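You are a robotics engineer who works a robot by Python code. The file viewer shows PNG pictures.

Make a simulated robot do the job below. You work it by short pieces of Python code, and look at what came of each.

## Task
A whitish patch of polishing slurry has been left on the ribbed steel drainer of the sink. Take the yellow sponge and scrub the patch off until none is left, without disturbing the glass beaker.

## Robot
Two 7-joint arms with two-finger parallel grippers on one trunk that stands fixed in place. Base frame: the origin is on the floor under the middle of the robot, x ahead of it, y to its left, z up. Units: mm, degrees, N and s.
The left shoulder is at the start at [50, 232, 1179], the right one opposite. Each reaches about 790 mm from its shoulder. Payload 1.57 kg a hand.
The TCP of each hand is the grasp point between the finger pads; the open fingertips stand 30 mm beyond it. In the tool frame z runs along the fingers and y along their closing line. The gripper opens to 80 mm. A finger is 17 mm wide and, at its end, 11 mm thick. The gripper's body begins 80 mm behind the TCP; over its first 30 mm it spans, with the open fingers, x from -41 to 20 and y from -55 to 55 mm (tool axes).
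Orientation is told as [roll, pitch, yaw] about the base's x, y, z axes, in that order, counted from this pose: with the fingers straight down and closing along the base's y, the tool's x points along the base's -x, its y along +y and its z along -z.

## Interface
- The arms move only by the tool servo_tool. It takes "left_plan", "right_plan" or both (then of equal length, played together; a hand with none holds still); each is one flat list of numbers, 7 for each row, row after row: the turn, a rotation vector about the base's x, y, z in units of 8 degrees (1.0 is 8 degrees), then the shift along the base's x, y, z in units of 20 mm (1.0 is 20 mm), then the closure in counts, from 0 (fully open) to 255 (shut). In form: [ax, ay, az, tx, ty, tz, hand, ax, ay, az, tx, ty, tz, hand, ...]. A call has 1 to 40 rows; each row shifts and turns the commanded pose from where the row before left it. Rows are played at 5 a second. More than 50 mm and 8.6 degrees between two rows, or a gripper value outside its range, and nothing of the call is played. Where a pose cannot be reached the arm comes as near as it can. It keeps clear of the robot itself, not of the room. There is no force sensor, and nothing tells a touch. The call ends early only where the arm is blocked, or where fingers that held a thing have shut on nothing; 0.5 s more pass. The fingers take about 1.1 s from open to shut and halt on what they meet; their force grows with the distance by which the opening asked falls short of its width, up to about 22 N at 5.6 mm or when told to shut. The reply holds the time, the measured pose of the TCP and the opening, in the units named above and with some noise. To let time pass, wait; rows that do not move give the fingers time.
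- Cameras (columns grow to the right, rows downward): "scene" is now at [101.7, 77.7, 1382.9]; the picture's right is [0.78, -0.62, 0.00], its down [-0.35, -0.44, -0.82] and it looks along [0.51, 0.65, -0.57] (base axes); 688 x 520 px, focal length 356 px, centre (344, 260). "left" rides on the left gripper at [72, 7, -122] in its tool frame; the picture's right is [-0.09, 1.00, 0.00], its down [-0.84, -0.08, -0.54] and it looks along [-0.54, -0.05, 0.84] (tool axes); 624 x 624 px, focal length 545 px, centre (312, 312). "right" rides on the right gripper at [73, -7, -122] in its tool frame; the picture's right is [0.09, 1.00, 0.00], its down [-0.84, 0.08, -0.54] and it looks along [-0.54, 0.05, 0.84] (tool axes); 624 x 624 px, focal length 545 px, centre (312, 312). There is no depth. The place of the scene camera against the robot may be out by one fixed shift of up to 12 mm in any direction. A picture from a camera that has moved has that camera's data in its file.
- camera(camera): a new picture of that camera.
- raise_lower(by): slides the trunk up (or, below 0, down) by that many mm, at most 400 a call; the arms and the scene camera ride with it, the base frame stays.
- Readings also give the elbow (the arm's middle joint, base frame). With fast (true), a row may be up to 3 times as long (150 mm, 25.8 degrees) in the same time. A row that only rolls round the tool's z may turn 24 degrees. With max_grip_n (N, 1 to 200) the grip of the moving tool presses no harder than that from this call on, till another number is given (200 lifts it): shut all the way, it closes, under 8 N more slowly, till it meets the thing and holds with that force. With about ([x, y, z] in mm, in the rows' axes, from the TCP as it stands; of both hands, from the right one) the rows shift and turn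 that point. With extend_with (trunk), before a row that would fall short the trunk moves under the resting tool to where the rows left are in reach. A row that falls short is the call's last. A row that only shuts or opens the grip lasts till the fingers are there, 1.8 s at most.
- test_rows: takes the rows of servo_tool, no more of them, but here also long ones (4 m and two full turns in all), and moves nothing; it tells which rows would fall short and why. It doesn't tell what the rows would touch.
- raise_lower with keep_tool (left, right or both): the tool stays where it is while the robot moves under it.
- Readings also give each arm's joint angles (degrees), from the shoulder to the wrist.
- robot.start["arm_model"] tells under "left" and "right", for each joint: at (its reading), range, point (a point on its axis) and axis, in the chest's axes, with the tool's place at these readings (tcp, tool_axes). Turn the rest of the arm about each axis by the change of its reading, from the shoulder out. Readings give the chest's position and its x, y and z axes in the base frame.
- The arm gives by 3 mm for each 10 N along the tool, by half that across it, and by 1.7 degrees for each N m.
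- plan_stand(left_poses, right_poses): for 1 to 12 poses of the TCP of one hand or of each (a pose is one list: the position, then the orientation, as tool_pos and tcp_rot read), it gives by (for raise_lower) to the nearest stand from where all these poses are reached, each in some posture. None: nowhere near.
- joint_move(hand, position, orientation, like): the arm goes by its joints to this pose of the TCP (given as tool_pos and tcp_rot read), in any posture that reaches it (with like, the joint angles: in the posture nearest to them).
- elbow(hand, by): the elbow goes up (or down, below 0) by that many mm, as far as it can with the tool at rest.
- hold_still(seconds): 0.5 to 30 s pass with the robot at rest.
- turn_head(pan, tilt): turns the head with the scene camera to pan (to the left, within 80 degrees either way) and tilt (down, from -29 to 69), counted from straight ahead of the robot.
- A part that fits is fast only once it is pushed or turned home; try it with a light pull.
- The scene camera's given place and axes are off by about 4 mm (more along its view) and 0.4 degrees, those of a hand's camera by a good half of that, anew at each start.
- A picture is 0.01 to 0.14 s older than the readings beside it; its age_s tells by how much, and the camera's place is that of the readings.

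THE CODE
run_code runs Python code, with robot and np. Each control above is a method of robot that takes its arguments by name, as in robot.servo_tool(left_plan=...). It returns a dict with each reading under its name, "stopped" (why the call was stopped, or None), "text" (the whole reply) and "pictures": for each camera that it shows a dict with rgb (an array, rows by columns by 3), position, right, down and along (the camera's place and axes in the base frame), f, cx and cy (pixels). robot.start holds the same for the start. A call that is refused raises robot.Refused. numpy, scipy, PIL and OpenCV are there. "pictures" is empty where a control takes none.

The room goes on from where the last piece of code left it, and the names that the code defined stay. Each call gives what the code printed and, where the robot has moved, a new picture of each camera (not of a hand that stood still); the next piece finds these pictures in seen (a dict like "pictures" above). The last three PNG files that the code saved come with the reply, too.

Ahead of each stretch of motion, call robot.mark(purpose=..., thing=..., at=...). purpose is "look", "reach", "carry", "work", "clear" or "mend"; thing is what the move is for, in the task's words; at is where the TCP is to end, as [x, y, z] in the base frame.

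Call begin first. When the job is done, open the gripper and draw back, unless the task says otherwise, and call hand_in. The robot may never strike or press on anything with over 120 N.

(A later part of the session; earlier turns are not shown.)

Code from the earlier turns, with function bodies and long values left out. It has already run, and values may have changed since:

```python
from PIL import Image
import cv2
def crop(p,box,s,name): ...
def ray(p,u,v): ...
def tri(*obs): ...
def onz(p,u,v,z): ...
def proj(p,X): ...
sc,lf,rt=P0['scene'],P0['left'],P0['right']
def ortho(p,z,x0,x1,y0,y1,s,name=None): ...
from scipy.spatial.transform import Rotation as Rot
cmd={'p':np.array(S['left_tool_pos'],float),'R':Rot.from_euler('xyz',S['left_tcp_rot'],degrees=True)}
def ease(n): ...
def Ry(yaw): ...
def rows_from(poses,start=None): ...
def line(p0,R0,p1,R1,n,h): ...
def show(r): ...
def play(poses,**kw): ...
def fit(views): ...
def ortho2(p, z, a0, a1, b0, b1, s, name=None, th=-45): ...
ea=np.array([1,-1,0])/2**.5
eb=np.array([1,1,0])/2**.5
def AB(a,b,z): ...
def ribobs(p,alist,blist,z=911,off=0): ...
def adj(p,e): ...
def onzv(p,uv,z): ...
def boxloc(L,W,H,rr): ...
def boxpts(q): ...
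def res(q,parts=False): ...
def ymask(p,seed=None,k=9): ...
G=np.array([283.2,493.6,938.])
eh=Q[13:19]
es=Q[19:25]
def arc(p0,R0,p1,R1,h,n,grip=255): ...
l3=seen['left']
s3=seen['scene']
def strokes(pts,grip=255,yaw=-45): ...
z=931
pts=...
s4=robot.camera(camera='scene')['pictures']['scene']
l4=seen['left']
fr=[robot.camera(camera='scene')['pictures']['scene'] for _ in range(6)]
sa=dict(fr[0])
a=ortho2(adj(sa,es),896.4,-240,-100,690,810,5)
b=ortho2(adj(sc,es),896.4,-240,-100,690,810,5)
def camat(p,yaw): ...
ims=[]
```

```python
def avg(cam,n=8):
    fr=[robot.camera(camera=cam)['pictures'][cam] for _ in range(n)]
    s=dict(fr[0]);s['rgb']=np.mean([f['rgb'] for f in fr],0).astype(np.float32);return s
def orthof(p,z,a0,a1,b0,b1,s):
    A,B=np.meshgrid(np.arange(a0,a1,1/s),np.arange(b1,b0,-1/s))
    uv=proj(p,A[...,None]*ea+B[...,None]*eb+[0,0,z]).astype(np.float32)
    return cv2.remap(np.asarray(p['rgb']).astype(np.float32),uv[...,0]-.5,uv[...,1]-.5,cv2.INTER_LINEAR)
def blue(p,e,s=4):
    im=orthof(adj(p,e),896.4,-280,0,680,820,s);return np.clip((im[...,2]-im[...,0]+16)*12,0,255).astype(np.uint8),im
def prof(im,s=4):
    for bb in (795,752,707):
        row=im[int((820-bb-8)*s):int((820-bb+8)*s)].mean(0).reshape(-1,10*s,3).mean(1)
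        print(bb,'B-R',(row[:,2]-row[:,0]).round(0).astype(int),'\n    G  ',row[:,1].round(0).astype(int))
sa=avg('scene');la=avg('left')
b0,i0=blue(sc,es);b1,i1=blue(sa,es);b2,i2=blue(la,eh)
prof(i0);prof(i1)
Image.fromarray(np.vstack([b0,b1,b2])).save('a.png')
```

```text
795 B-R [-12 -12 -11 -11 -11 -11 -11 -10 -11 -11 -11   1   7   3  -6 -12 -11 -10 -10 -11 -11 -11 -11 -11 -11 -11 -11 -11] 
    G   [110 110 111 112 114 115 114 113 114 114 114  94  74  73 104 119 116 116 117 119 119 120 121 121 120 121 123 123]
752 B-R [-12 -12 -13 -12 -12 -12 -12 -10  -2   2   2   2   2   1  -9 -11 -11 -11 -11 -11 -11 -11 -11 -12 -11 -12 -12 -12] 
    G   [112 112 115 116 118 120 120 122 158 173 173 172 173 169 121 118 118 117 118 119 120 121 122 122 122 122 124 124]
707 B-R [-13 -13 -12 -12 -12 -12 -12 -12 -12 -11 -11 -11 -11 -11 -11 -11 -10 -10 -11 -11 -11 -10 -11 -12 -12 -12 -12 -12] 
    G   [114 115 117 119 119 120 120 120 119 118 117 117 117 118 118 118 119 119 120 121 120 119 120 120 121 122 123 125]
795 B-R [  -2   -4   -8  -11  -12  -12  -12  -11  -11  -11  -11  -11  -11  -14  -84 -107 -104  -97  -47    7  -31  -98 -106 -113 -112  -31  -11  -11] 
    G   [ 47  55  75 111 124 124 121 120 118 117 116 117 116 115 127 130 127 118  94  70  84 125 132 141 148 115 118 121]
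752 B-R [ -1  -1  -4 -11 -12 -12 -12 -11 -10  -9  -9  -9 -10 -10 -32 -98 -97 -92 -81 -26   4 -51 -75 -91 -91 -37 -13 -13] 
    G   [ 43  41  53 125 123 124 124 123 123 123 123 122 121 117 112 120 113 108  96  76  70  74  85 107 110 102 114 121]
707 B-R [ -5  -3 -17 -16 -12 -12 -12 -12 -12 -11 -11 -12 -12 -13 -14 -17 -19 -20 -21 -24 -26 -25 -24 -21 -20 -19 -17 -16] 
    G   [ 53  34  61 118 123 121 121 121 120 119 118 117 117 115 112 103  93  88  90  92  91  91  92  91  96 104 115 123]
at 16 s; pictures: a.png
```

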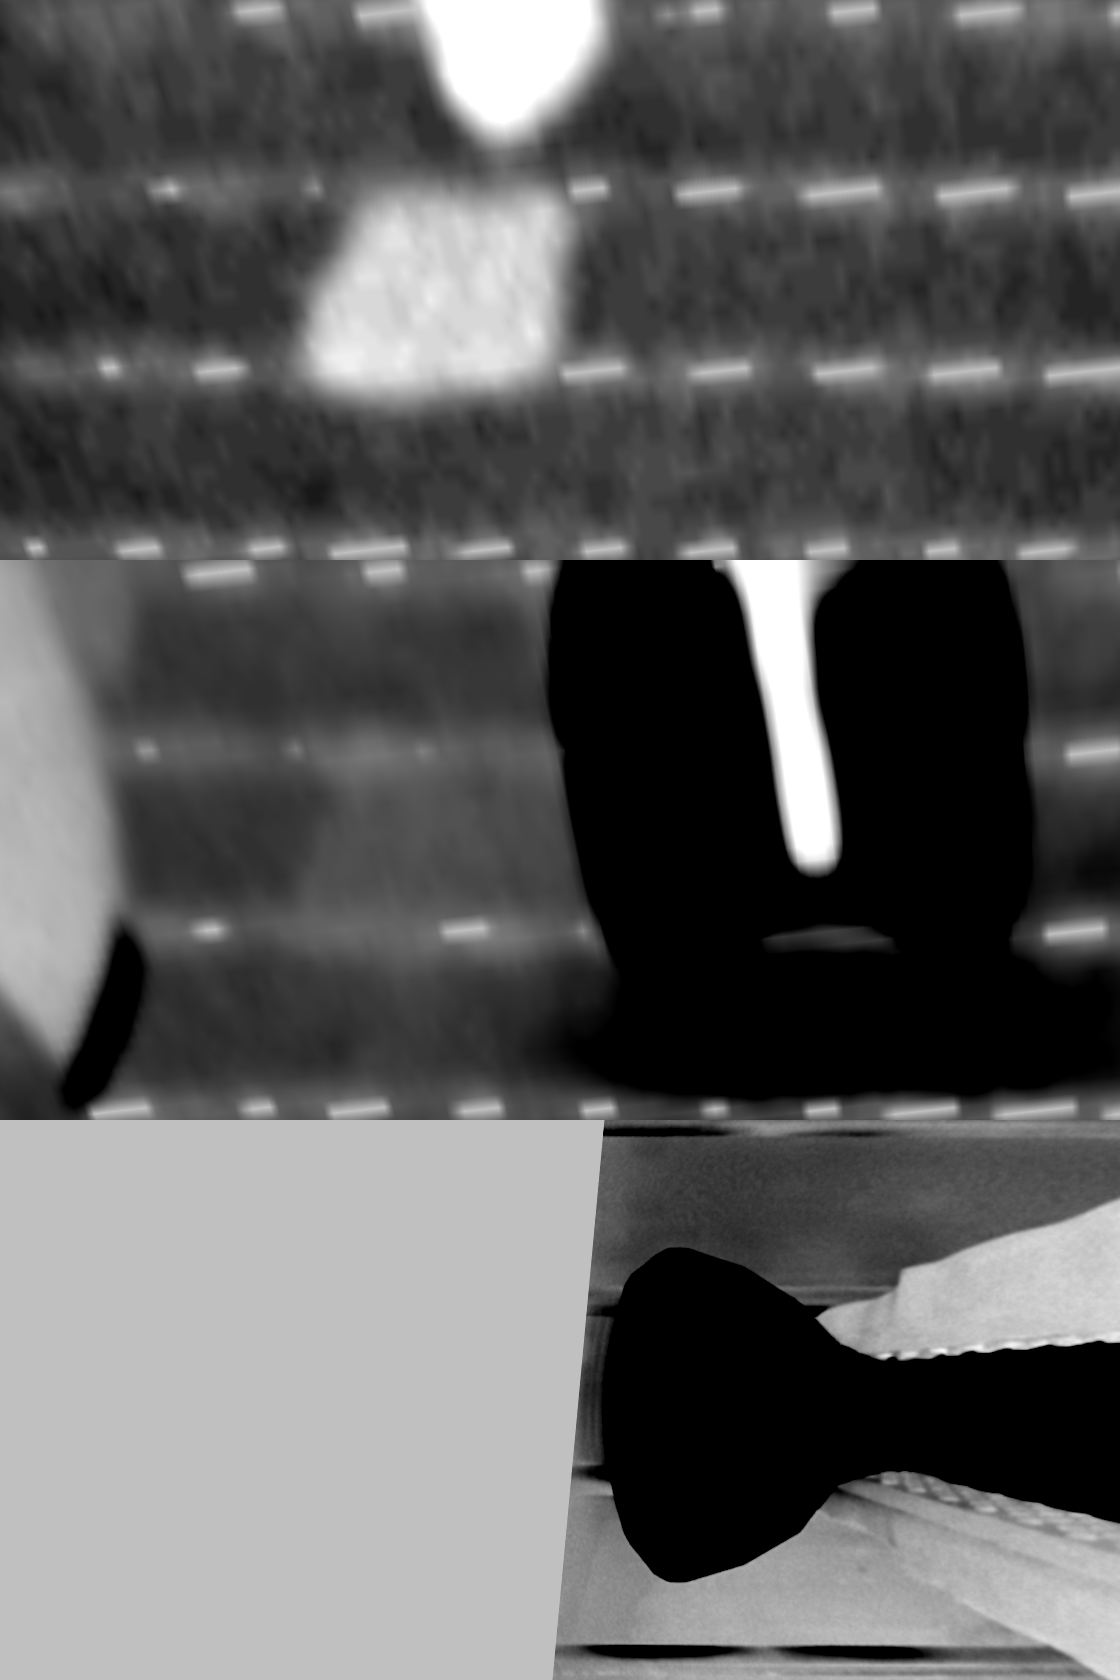

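```python
z=930.5
pts=[(AB(-210,747,z),6),(AB(-135,742,z),4),(AB(-205,742,z),4),(AB(-135,753,z),4),(AB(-205,753,z),4),(AB(-135,747,z),4),(AB(-210,742,z),4),(AB(-62,747,z),7)]
robot.mark(purpose="work",thing="patch of polishing slurry",at=pts[-1][0].round(1).tolist())
r=play(strokes(pts))
sb=avg('scene');b3,i3=blue(sb,es);prof(i3)
Image.fromarray(np.vstack([b1,b3])).save('a.png')
Image.fromarray(np.clip((np.vstack([i1,i3])-80)*3,0,255).astype(np.uint8)).save('b.png')
```

```text
{'stopped': None, 'clock': 23.9, 'left_tool_pos': [483.6, 572.7, 934.3], 'left_tcp_rot': [0.1, 0.3, -45.0], 'left_width': 23.0, 'left_elbow': [219.2, 464.6, 1113.4], 'left_joint angles': [64.1, 53.9, -38.9, 44.0, 57.8, -98.5, -64.1], 'chest position': [0.4, -1.1, 1177.6]}
cmd [484.4 572.  930.5]
795 B-R [  -1   -2   -3   -7   -9  -11  -12  -11  -11  -11  -11  -11  -11  -11  -12  -69 -106 -104  -99  -68    4  -11  -89 -105 -112 -115  -45  -11] 
    G   [ 51  48  50  80  85 125 122 120 120 117 116 118 118 118 116 125 130 128 121 103  66  70 121 131 141 147 120 117]
752 B-R [  -1   -1   -1   -4  -11  -12  -12  -11  -11  -11  -11  -11  -11  -11  -11  -25  -96 -101  -96  -80  -31    7  -38  -74  -93  -97  -47  -13] 
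    G   [ 45  43  42  44 108 124 124 123 122 122 122 121 121 119 116 111 125 121 114  94  76  70  69  81 109 119  99 113]
707 B-R [ -8  -6  -2  -8 -20 -12 -12 -12 -12 -11 -11 -12 -12 -12 -13 -13 -16 -19 -19 -21 -24 -25 -25 -24 -21 -20 -19 -17] 
    G   [ 76  54  34  43 101 121 121 121 120 119 118 118 118 118 116 113 103  92  86  87  88  89  89  90  90  95 103 117]
at 24 s; pictures: scene, left, a.png, b.png
```

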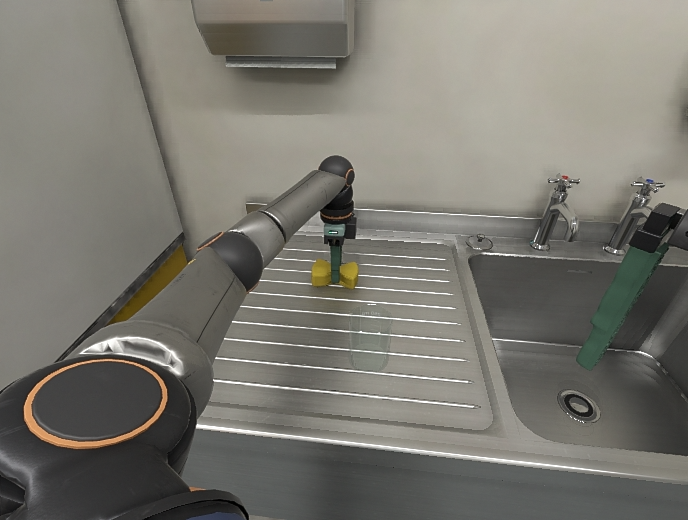

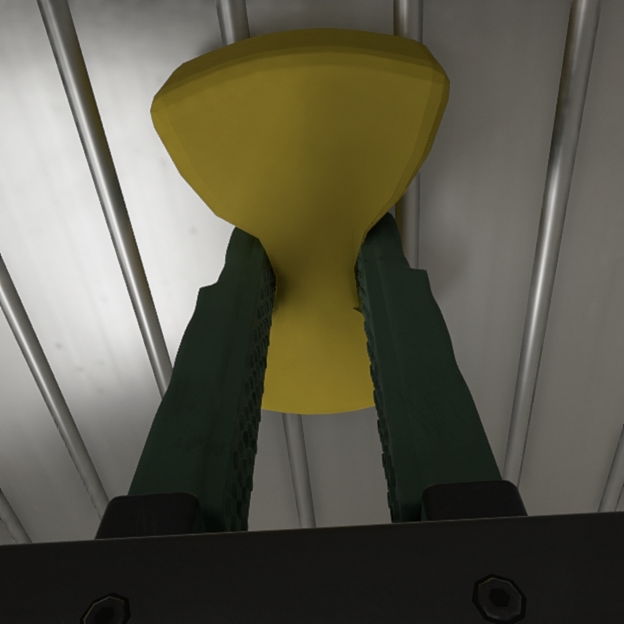

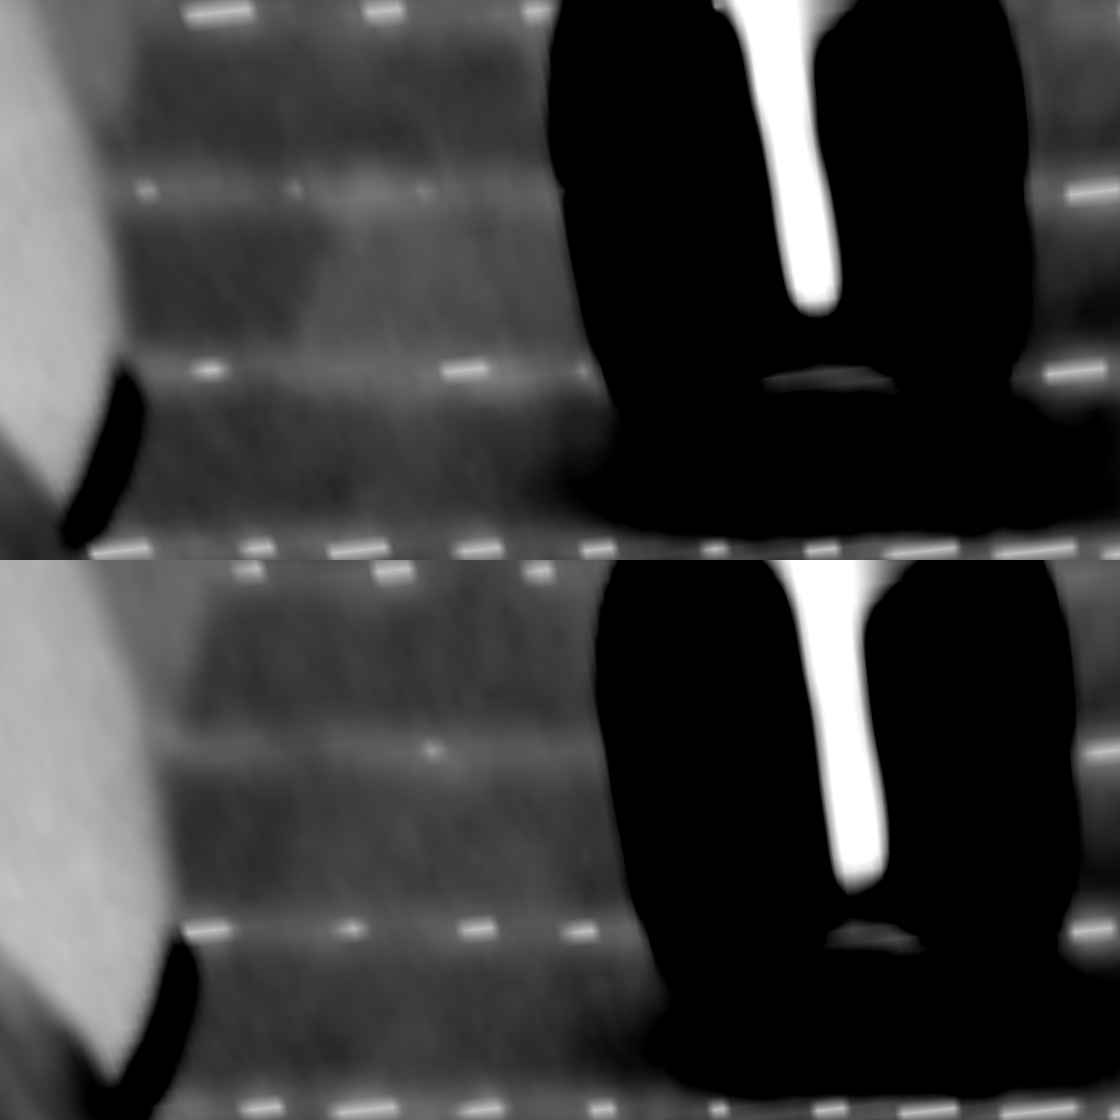

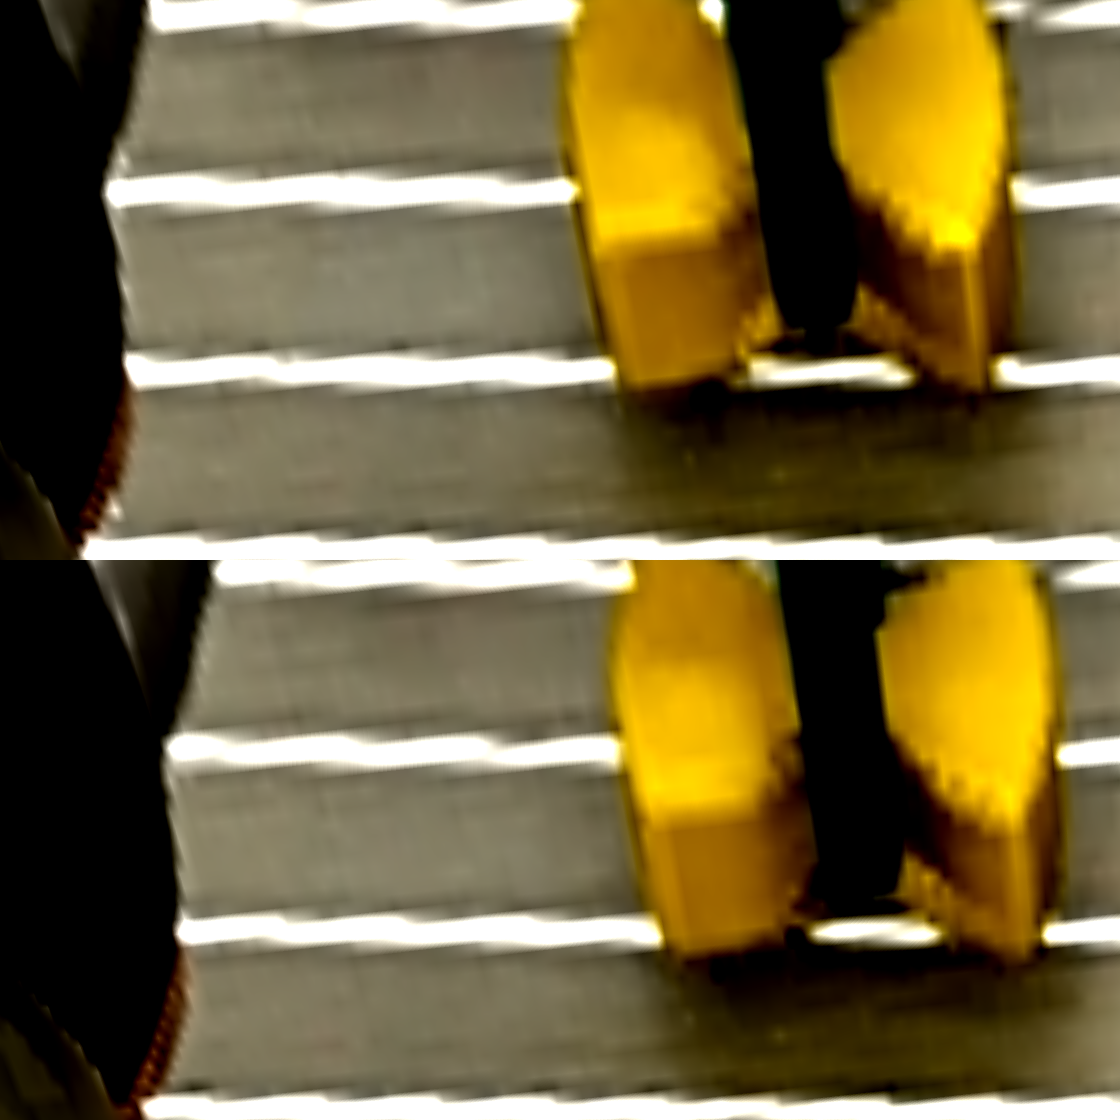

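```python
sb=avg('scene',40);b3,i3=blue(sb,es)
for nm,im in(('start',i0),('r1',i1),('r2',i3)):
    print(nm)
    for bb in (795,752,707):
        row=im[int((820-bb-10)*4):int((820-bb+10)*4)].mean(0).reshape(-1,40,3).mean(1)[4:15]
        print(bb,(row[:,2]-row[:,0]).round(1),row[:,1].round(1))
f=lambda im:np.clip((cv2.GaussianBlur(im[...,2]-im[...,0],(0,0),5)+13.5)*50,0,255).astype(np.uint8)[:,100:700]
Image.fromarray(np.hstack([f(i1),f(i3)])).save('a.png')
ims=[]
for a_,b_,z_,y_ in [(-145,665,1000,-35),(-150,660,1005,-35),(-150,668,990,-35)]:
    c=camat(AB(a_,b_,z_),y_);im=np.array(l4['rgb']).astype(np.uint8).copy()
    cv2.polylines(im,[proj(c,[AB(-205,720,896),AB(-136,720,896),AB(-136,775,896),AB(-192,775,896)]).astype(np.int32)],True,(255,0,0),2);ims.append(im)
Image.fromarray(np.hstack(ims)).save('b.png')
```

```text
start
795 [-11.2 -10.9 -10.9 -10.4 -11.1 -11.  -10.5   0.6   6.4   2.5  -6.1] [113.7 114.9 114.4 113.4 113.9 113.9 114.2  96.   75.   75.9 102.5]
752 [-12.  -11.6 -11.8  -9.7  -2.3   1.9   2.1   1.7   2.2   0.6  -8.8] [117.6 120.  120.1 122.3 156.3 173.3 173.4 172.5 172.8 169.  122.2]
707 [-11.6 -11.8 -12.1 -12.1 -11.7 -10.7 -11.1 -11.1 -11.  -10.9 -10.7] [119.2 119.3 119.7 119.5 118.5 117.6 116.4 116.9 116.9 117.8 117.3]
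r1
795 [-11.6 -11.6 -11.5 -11.2 -11.1 -11.3 -11.3 -11.5 -11.5 -14.3 -83.8] [124.2 123.8 121.  119.6 117.9 117.2 116.3 117.5 116.2 115.5 127.2]
752 [-11.7 -11.7 -11.8 -11.1  -9.6  -9.4  -9.2  -9.4  -9.8  -9.9 -32.6] [123.  123.8 124.2 122.7 123.2 123.1 122.6 122.5 120.6 116.6 111.9]
707 [-12.  -11.9 -12.  -11.6 -11.7 -11.1 -10.8 -11.5 -12.1 -13.  -14.5] [122.5 121.2 121.2 120.5 119.5 118.5 117.6 116.7 117.2 114.8 111.7]
r2
795 [ -8.2 -11.2 -11.5 -11.3 -11.2 -11.2 -11.5 -11.4 -11.3 -11.2 -11.7] [ 85.  124.7 121.9 120.  119.3 117.2 116.3 117.7 118.  117.8 116.4]
752 [-10.5 -11.8 -11.7 -11.2 -10.6 -10.5 -10.5 -10.6 -10.7 -10.9 -11.4] [107.4 123.5 123.4 122.6 122.2 121.9 121.5 121.4 121.  119.1 115.7]
707 [-20.1 -11.8 -11.6 -11.7 -11.6 -11.2 -11.  -11.3 -11.4 -11.6 -12.8] [100.9 121.1 120.9 120.5 119.5 118.5 117.8 117.5 117.9 117.1 115.2]
at 24 s; pictures: a.png, b.png
```

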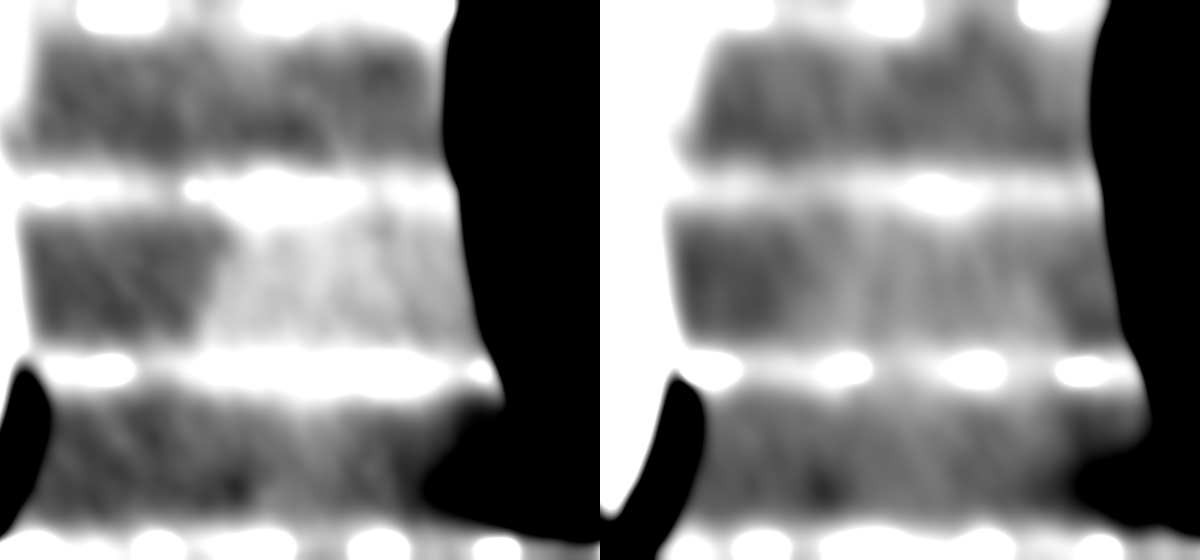

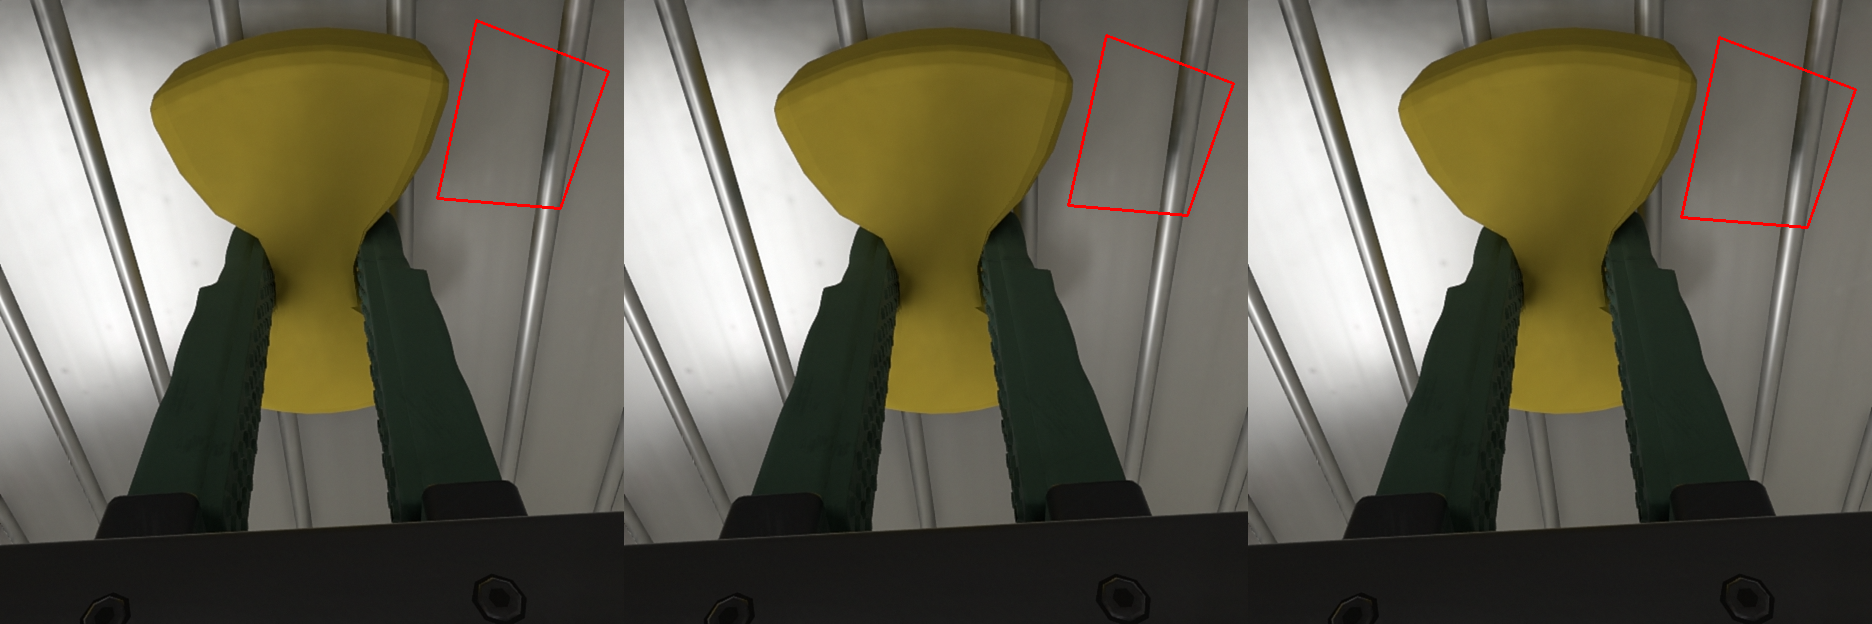

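```python
z=929.5
pts=[(AB(-212,747,z),5),(AB(-132,742,z),3),(AB(-210,742,z),3),(AB(-132,747,z),3),(AB(-210,752,z),3),(AB(-132,752,z),3),(AB(-210,747,z),3),(AB(-132,742,z),3),(AB(-210,742,z),3),(AB(-132,750,z),3),(AB(-210,750,z),3),(AB(-62,747,z),5)]
ps=strokes(pts);rw=np.array(rows_from(ps)).reshape(-1,7);print(len(rw),np.linalg.norm(rw[:,3:6],axis=1).max()*20)
robot.mark(purpose="work",thing="patch of polishing slurry",at=pts[-1][0].round(1).tolist())
r=play(ps)
sd_=avg('scene',40);b4,i4=blue(sd_,es)
for nm,im in(('r2',i3),('r3',i4)):
    print(nm)
    for bb in (795,752,707):
        row=im[int((820-bb-10)*4):int((820-bb+10)*4)].mean(0).reshape(-1,40,3).mean(1)[4:15]
        print(bb,(row[:,2]-row[:,0]).round(1),row[:,1].round(1))
Image.fromarray(np.hstack([f(i3),f(i4)])).save('a.png')
```

```text
40 46.35357920144526
{'stopped': None, 'clock': 32.5, 'left_tool_pos': [482.2, 573.3, 933.3], 'left_tcp_rot': [0.2, 0.3, -44.8], 'left_width': 23.0, 'left_elbow': [223.0, 461.9, 1110.5], 'left_joint angles': [64.5, 53.9, -39.6, 43.4, 58.2, -98.1, -64.3], 'chest position': [0.1, -1.1, 1177.9]}
cmd [484.4 572.  929.5]
r2
795 [ -8.2 -11.2 -11.5 -11.3 -11.2 -11.2 -11.5 -11.4 -11.3 -11.2 -11.7] [ 85.  124.7 121.9 120.  119.3 117.2 116.3 117.7 118.  117.8 116.4]
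752 [-10.5 -11.8 -11.7 -11.2 -10.6 -10.5 -10.5 -10.6 -10.7 -10.9 -11.4] [107.4 123.5 123.4 122.6 122.2 121.9 121.5 121.4 121.  119.1 115.7]
707 [-20.1 -11.8 -11.6 -11.7 -11.6 -11.2 -11.  -11.3 -11.4 -11.6 -12.8] [100.9 121.1 120.9 120.5 119.5 118.5 117.8 117.5 117.9 117.1 115.2]
r3
795 [ -7.4 -11.4 -11.5 -11.3 -11.4 -11.3 -11.3 -11.4 -11.6 -11.3 -12. ] [ 83.2 125.7 123.  121.6 120.7 118.3 117.4 119.4 119.1 118.8 117.3]
752 [-10.6 -11.9 -11.7 -11.3 -11.2 -11.4 -11.  -11.2 -11.2 -11.7 -11.7] [111.4 123.7 124.3 123.4 123.8 123.1 122.8 122.8 122.1 120.  116.6]
707 [-22.2 -11.6 -11.8 -11.9 -11.6 -11.3 -11.2 -11.2 -11.4 -11.8 -12.8] [112.2 121.7 121.  120.3 119.3 118.5 117.8 117.7 118.4 117.2 115.8]
at 32 s; pictures: scene, a.png
```

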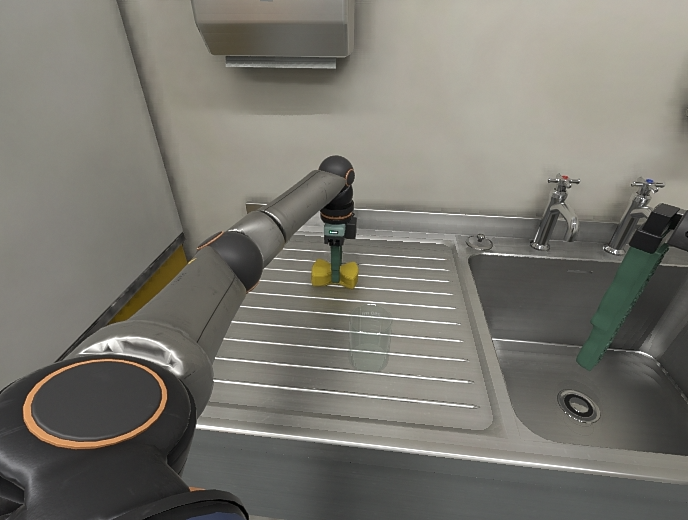

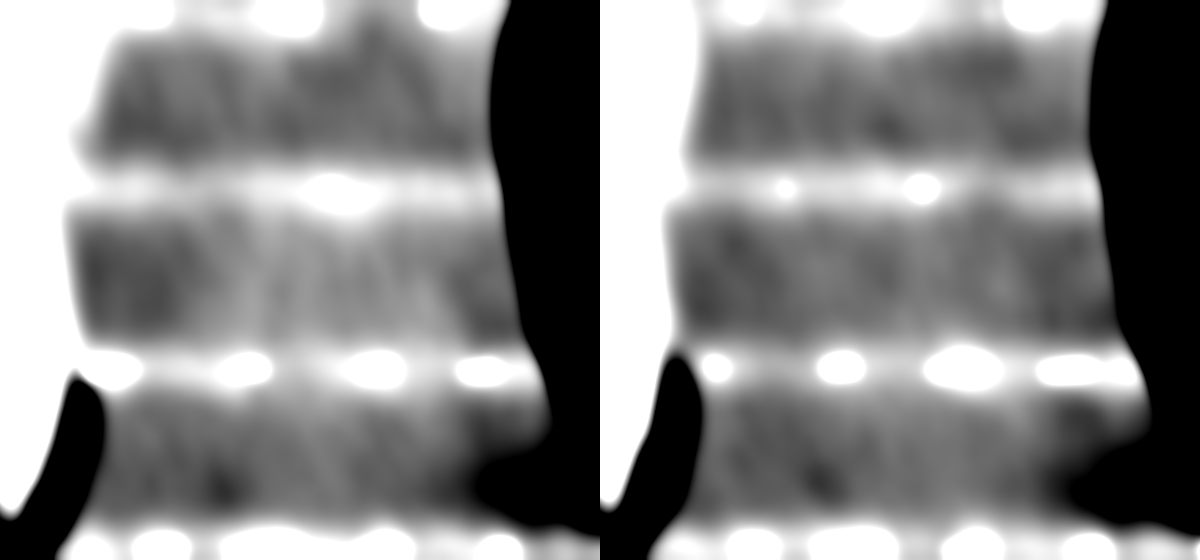

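```python
def bez(p0,p1,p2,R0,R1,n,grip):
    rv=(R1*R0.inv()).as_rotvec()
    return [((1-t)**2*p0+2*t*(1-t)*p1+t*t*p2,Rot.from_rotvec(rv*t*t)*R0,grip) for t in ease(n)]
V=AB(-148,664,995)
robot.mark(purpose="carry",thing="yellow sponge",at=G.tolist())
r=play(bez(cmd['p'],AB(-66,744,990),V,cmd['R'],Ry(-35),7,255))
l5=avg('left',12);s5=avg('scene',12)
im=orthof(adj(l5,eh),896.4,-230,-70,690,810,7)
Image.fromarray(np.clip((im-np.median(im[200:600,200:700]))*2.5+128,0,255).astype(np.uint8)).save('a.png')
d=cv2.GaussianBlur(im[...,2]-im[...,0],(0,0),3)
Image.fromarray(np.clip((d-np.median(d[200:600,200:700]))*25+128,0,255).astype(np.uint8)).save('b.png')
```

```text
{'stopped': None, 'clock': 34.2, 'left_tool_pos': [365.0, 573.3, 995.6], 'left_tcp_rot': [0.2, 0.0, -35.1], 'left_width': 22.0, 'left_elbow': [88.5, 526.8, 1164.8], 'left_joint angles': [42.0, 85.1, -32.7, 81.6, 84.8, -98.6, -40.9], 'chest position': [0.6, 0.3, 1179.0]}
cmd [364.9 574.2 995. ]
at 34 s; pictures: scene, left, a.png, b.png
```

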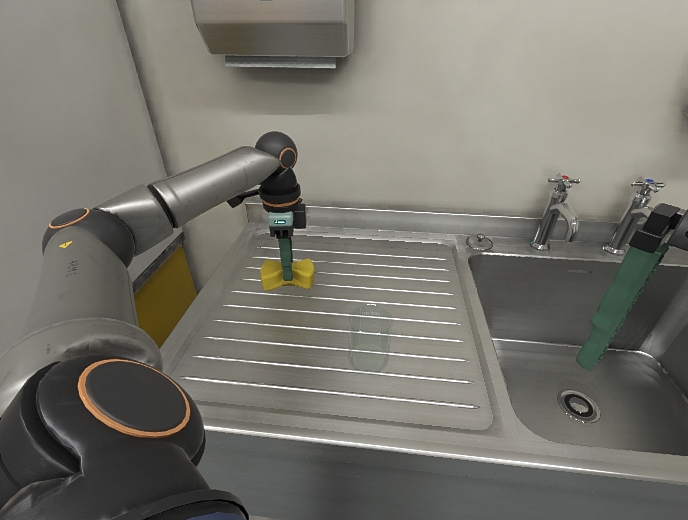

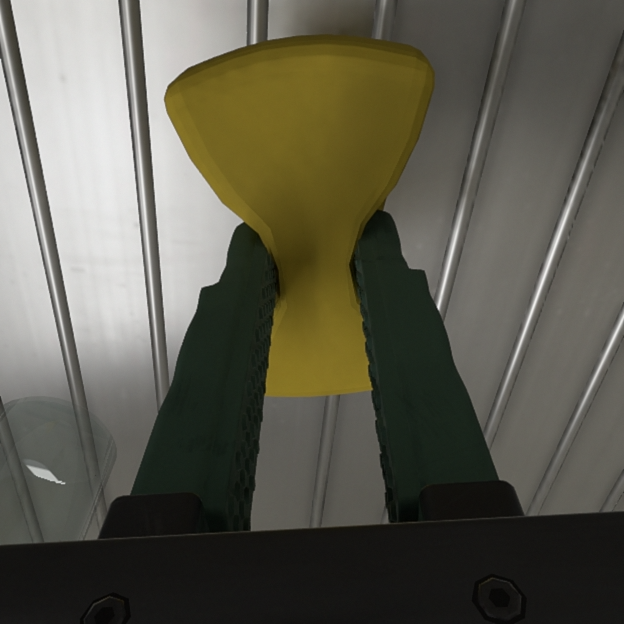

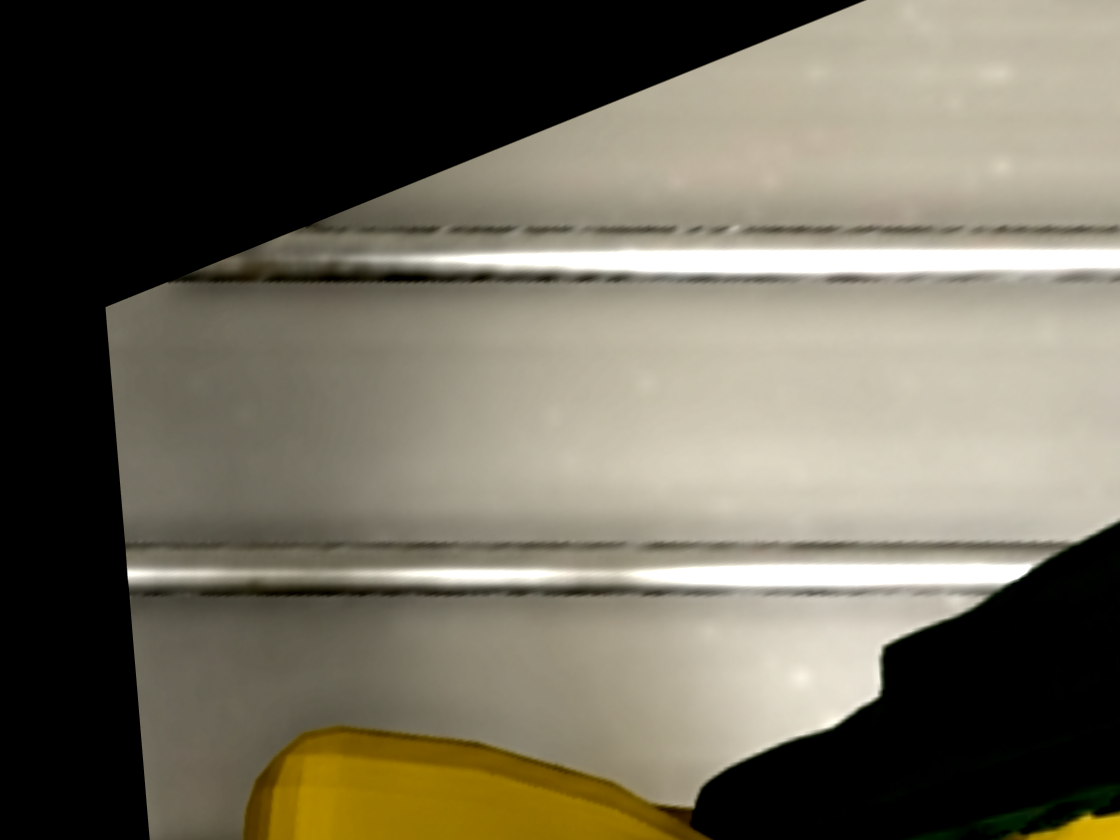

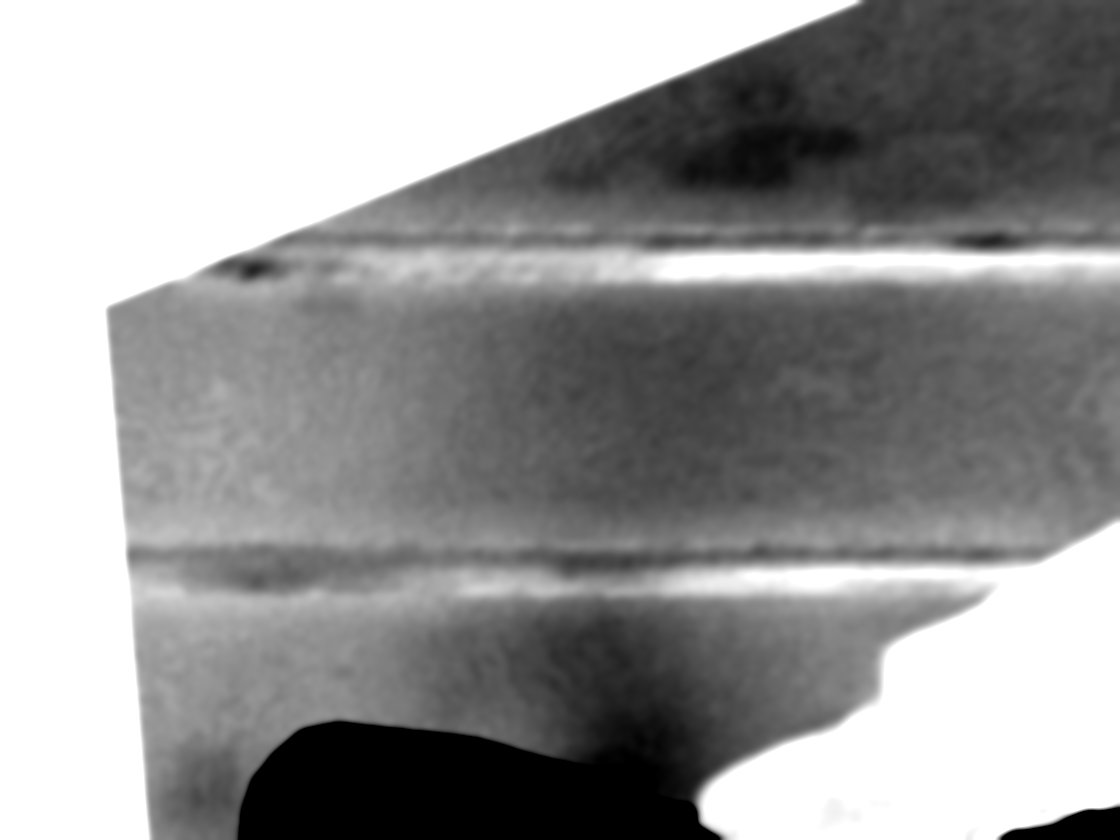

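```python
Gp=G+[0,0,0.5]
robot.mark(purpose="carry",thing="yellow sponge",at=Gp.tolist())
r=play(bez(cmd['p'],Gp+[0,0,50],Gp,cmd['R'],Ry(-35),8,255))
if r['stopped'] is None:
    U=Gp+[0,0,130]
    robot.mark(purpose="clear",thing="yellow sponge",at=U.tolist())
    r=play([(Gp,Ry(-35),0)]+line(Gp,Ry(-35),U,Ry(-35),7,0))
```

```text
{'stopped': None, 'clock': 36.2, 'left_tool_pos': [283.1, 494.5, 940.2], 'left_tcp_rot': [-0.2, -0.1, -35.1], 'left_width': 22.2, 'left_elbow': [13.9, 517.9, 1249.9], 'left_joint angles': [34.3, 108.2, -52.4, 113.3, 98.0, -69.1, -25.9], 'chest position': [0.5, -0.0, 1179.1]}
cmd [283.2 493.6 938.5]
{'stopped': None, 'clock': 38.8, 'left_tool_pos': [283.3, 491.7, 1066.4], 'left_tcp_rot': [-0.1, -0.1, -35.1], 'left_width': 79.7, 'left_elbow': [-0.7, 508.1, 1271.5], 'left_joint angles': [38.8, 112.9, -34.1, 110.6, 109.1, -90.1, -28.1], 'chest position': [0.6, 0.3, 1179.0]}
cmd [ 283.2  493.6 1068.5]
at 39 s; pictures: scene, left
```

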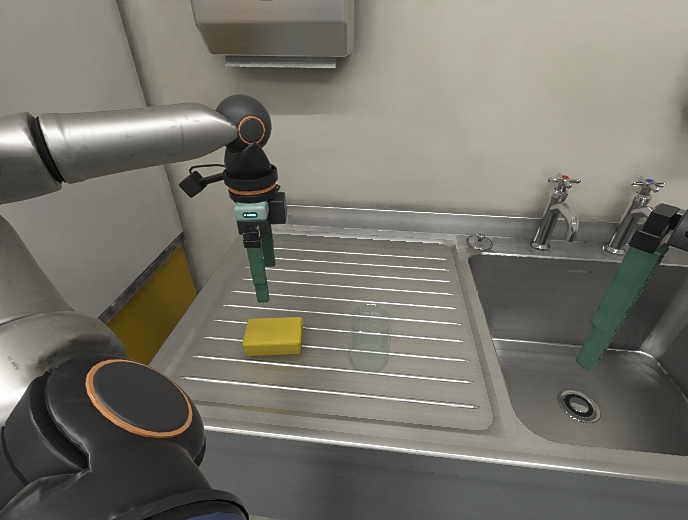

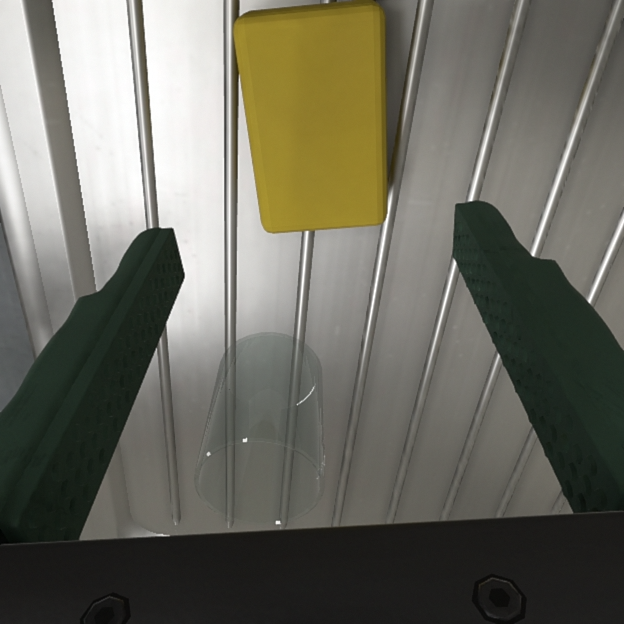

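```python
sf=avg('scene',12)
ims=[cv2.resize(np.asarray(p['rgb']).astype(np.uint8)[245:385,225:405],None,fx=4,fy=4,interpolation=cv2.INTER_CUBIC) for p in (sc,sf)]
Image.fromarray(np.hstack(ims)).save('a.png')
```

```text
at 39 s; pictures: a.png
```

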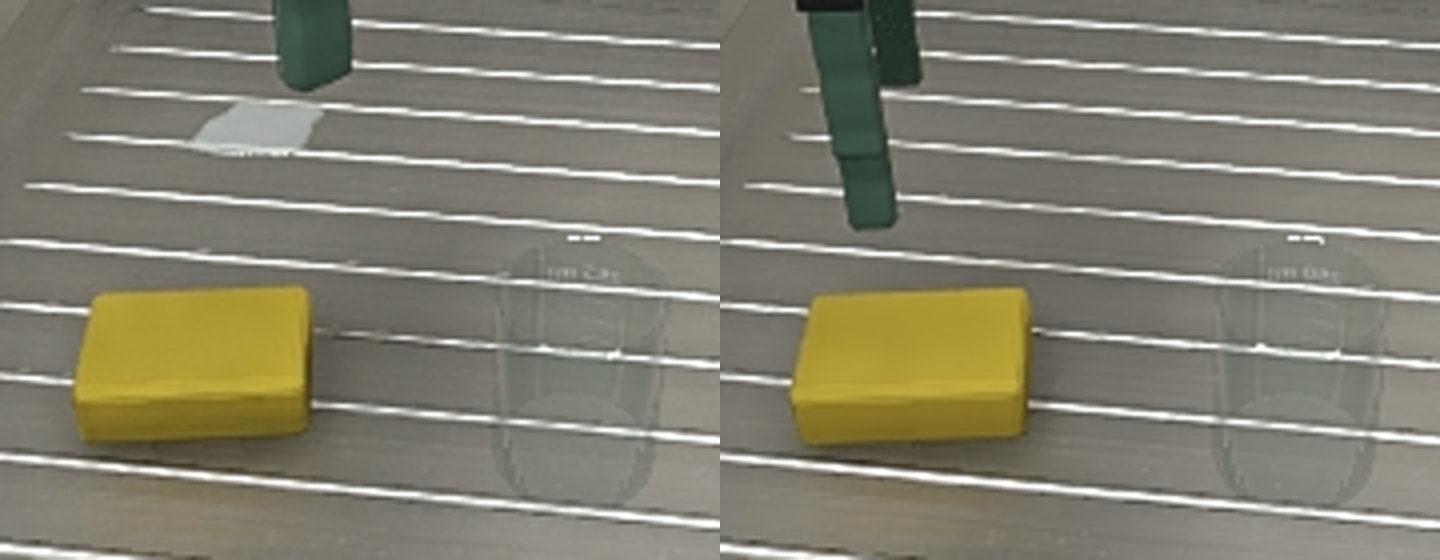

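Request:
hand_in()

```text
Handed in.
```

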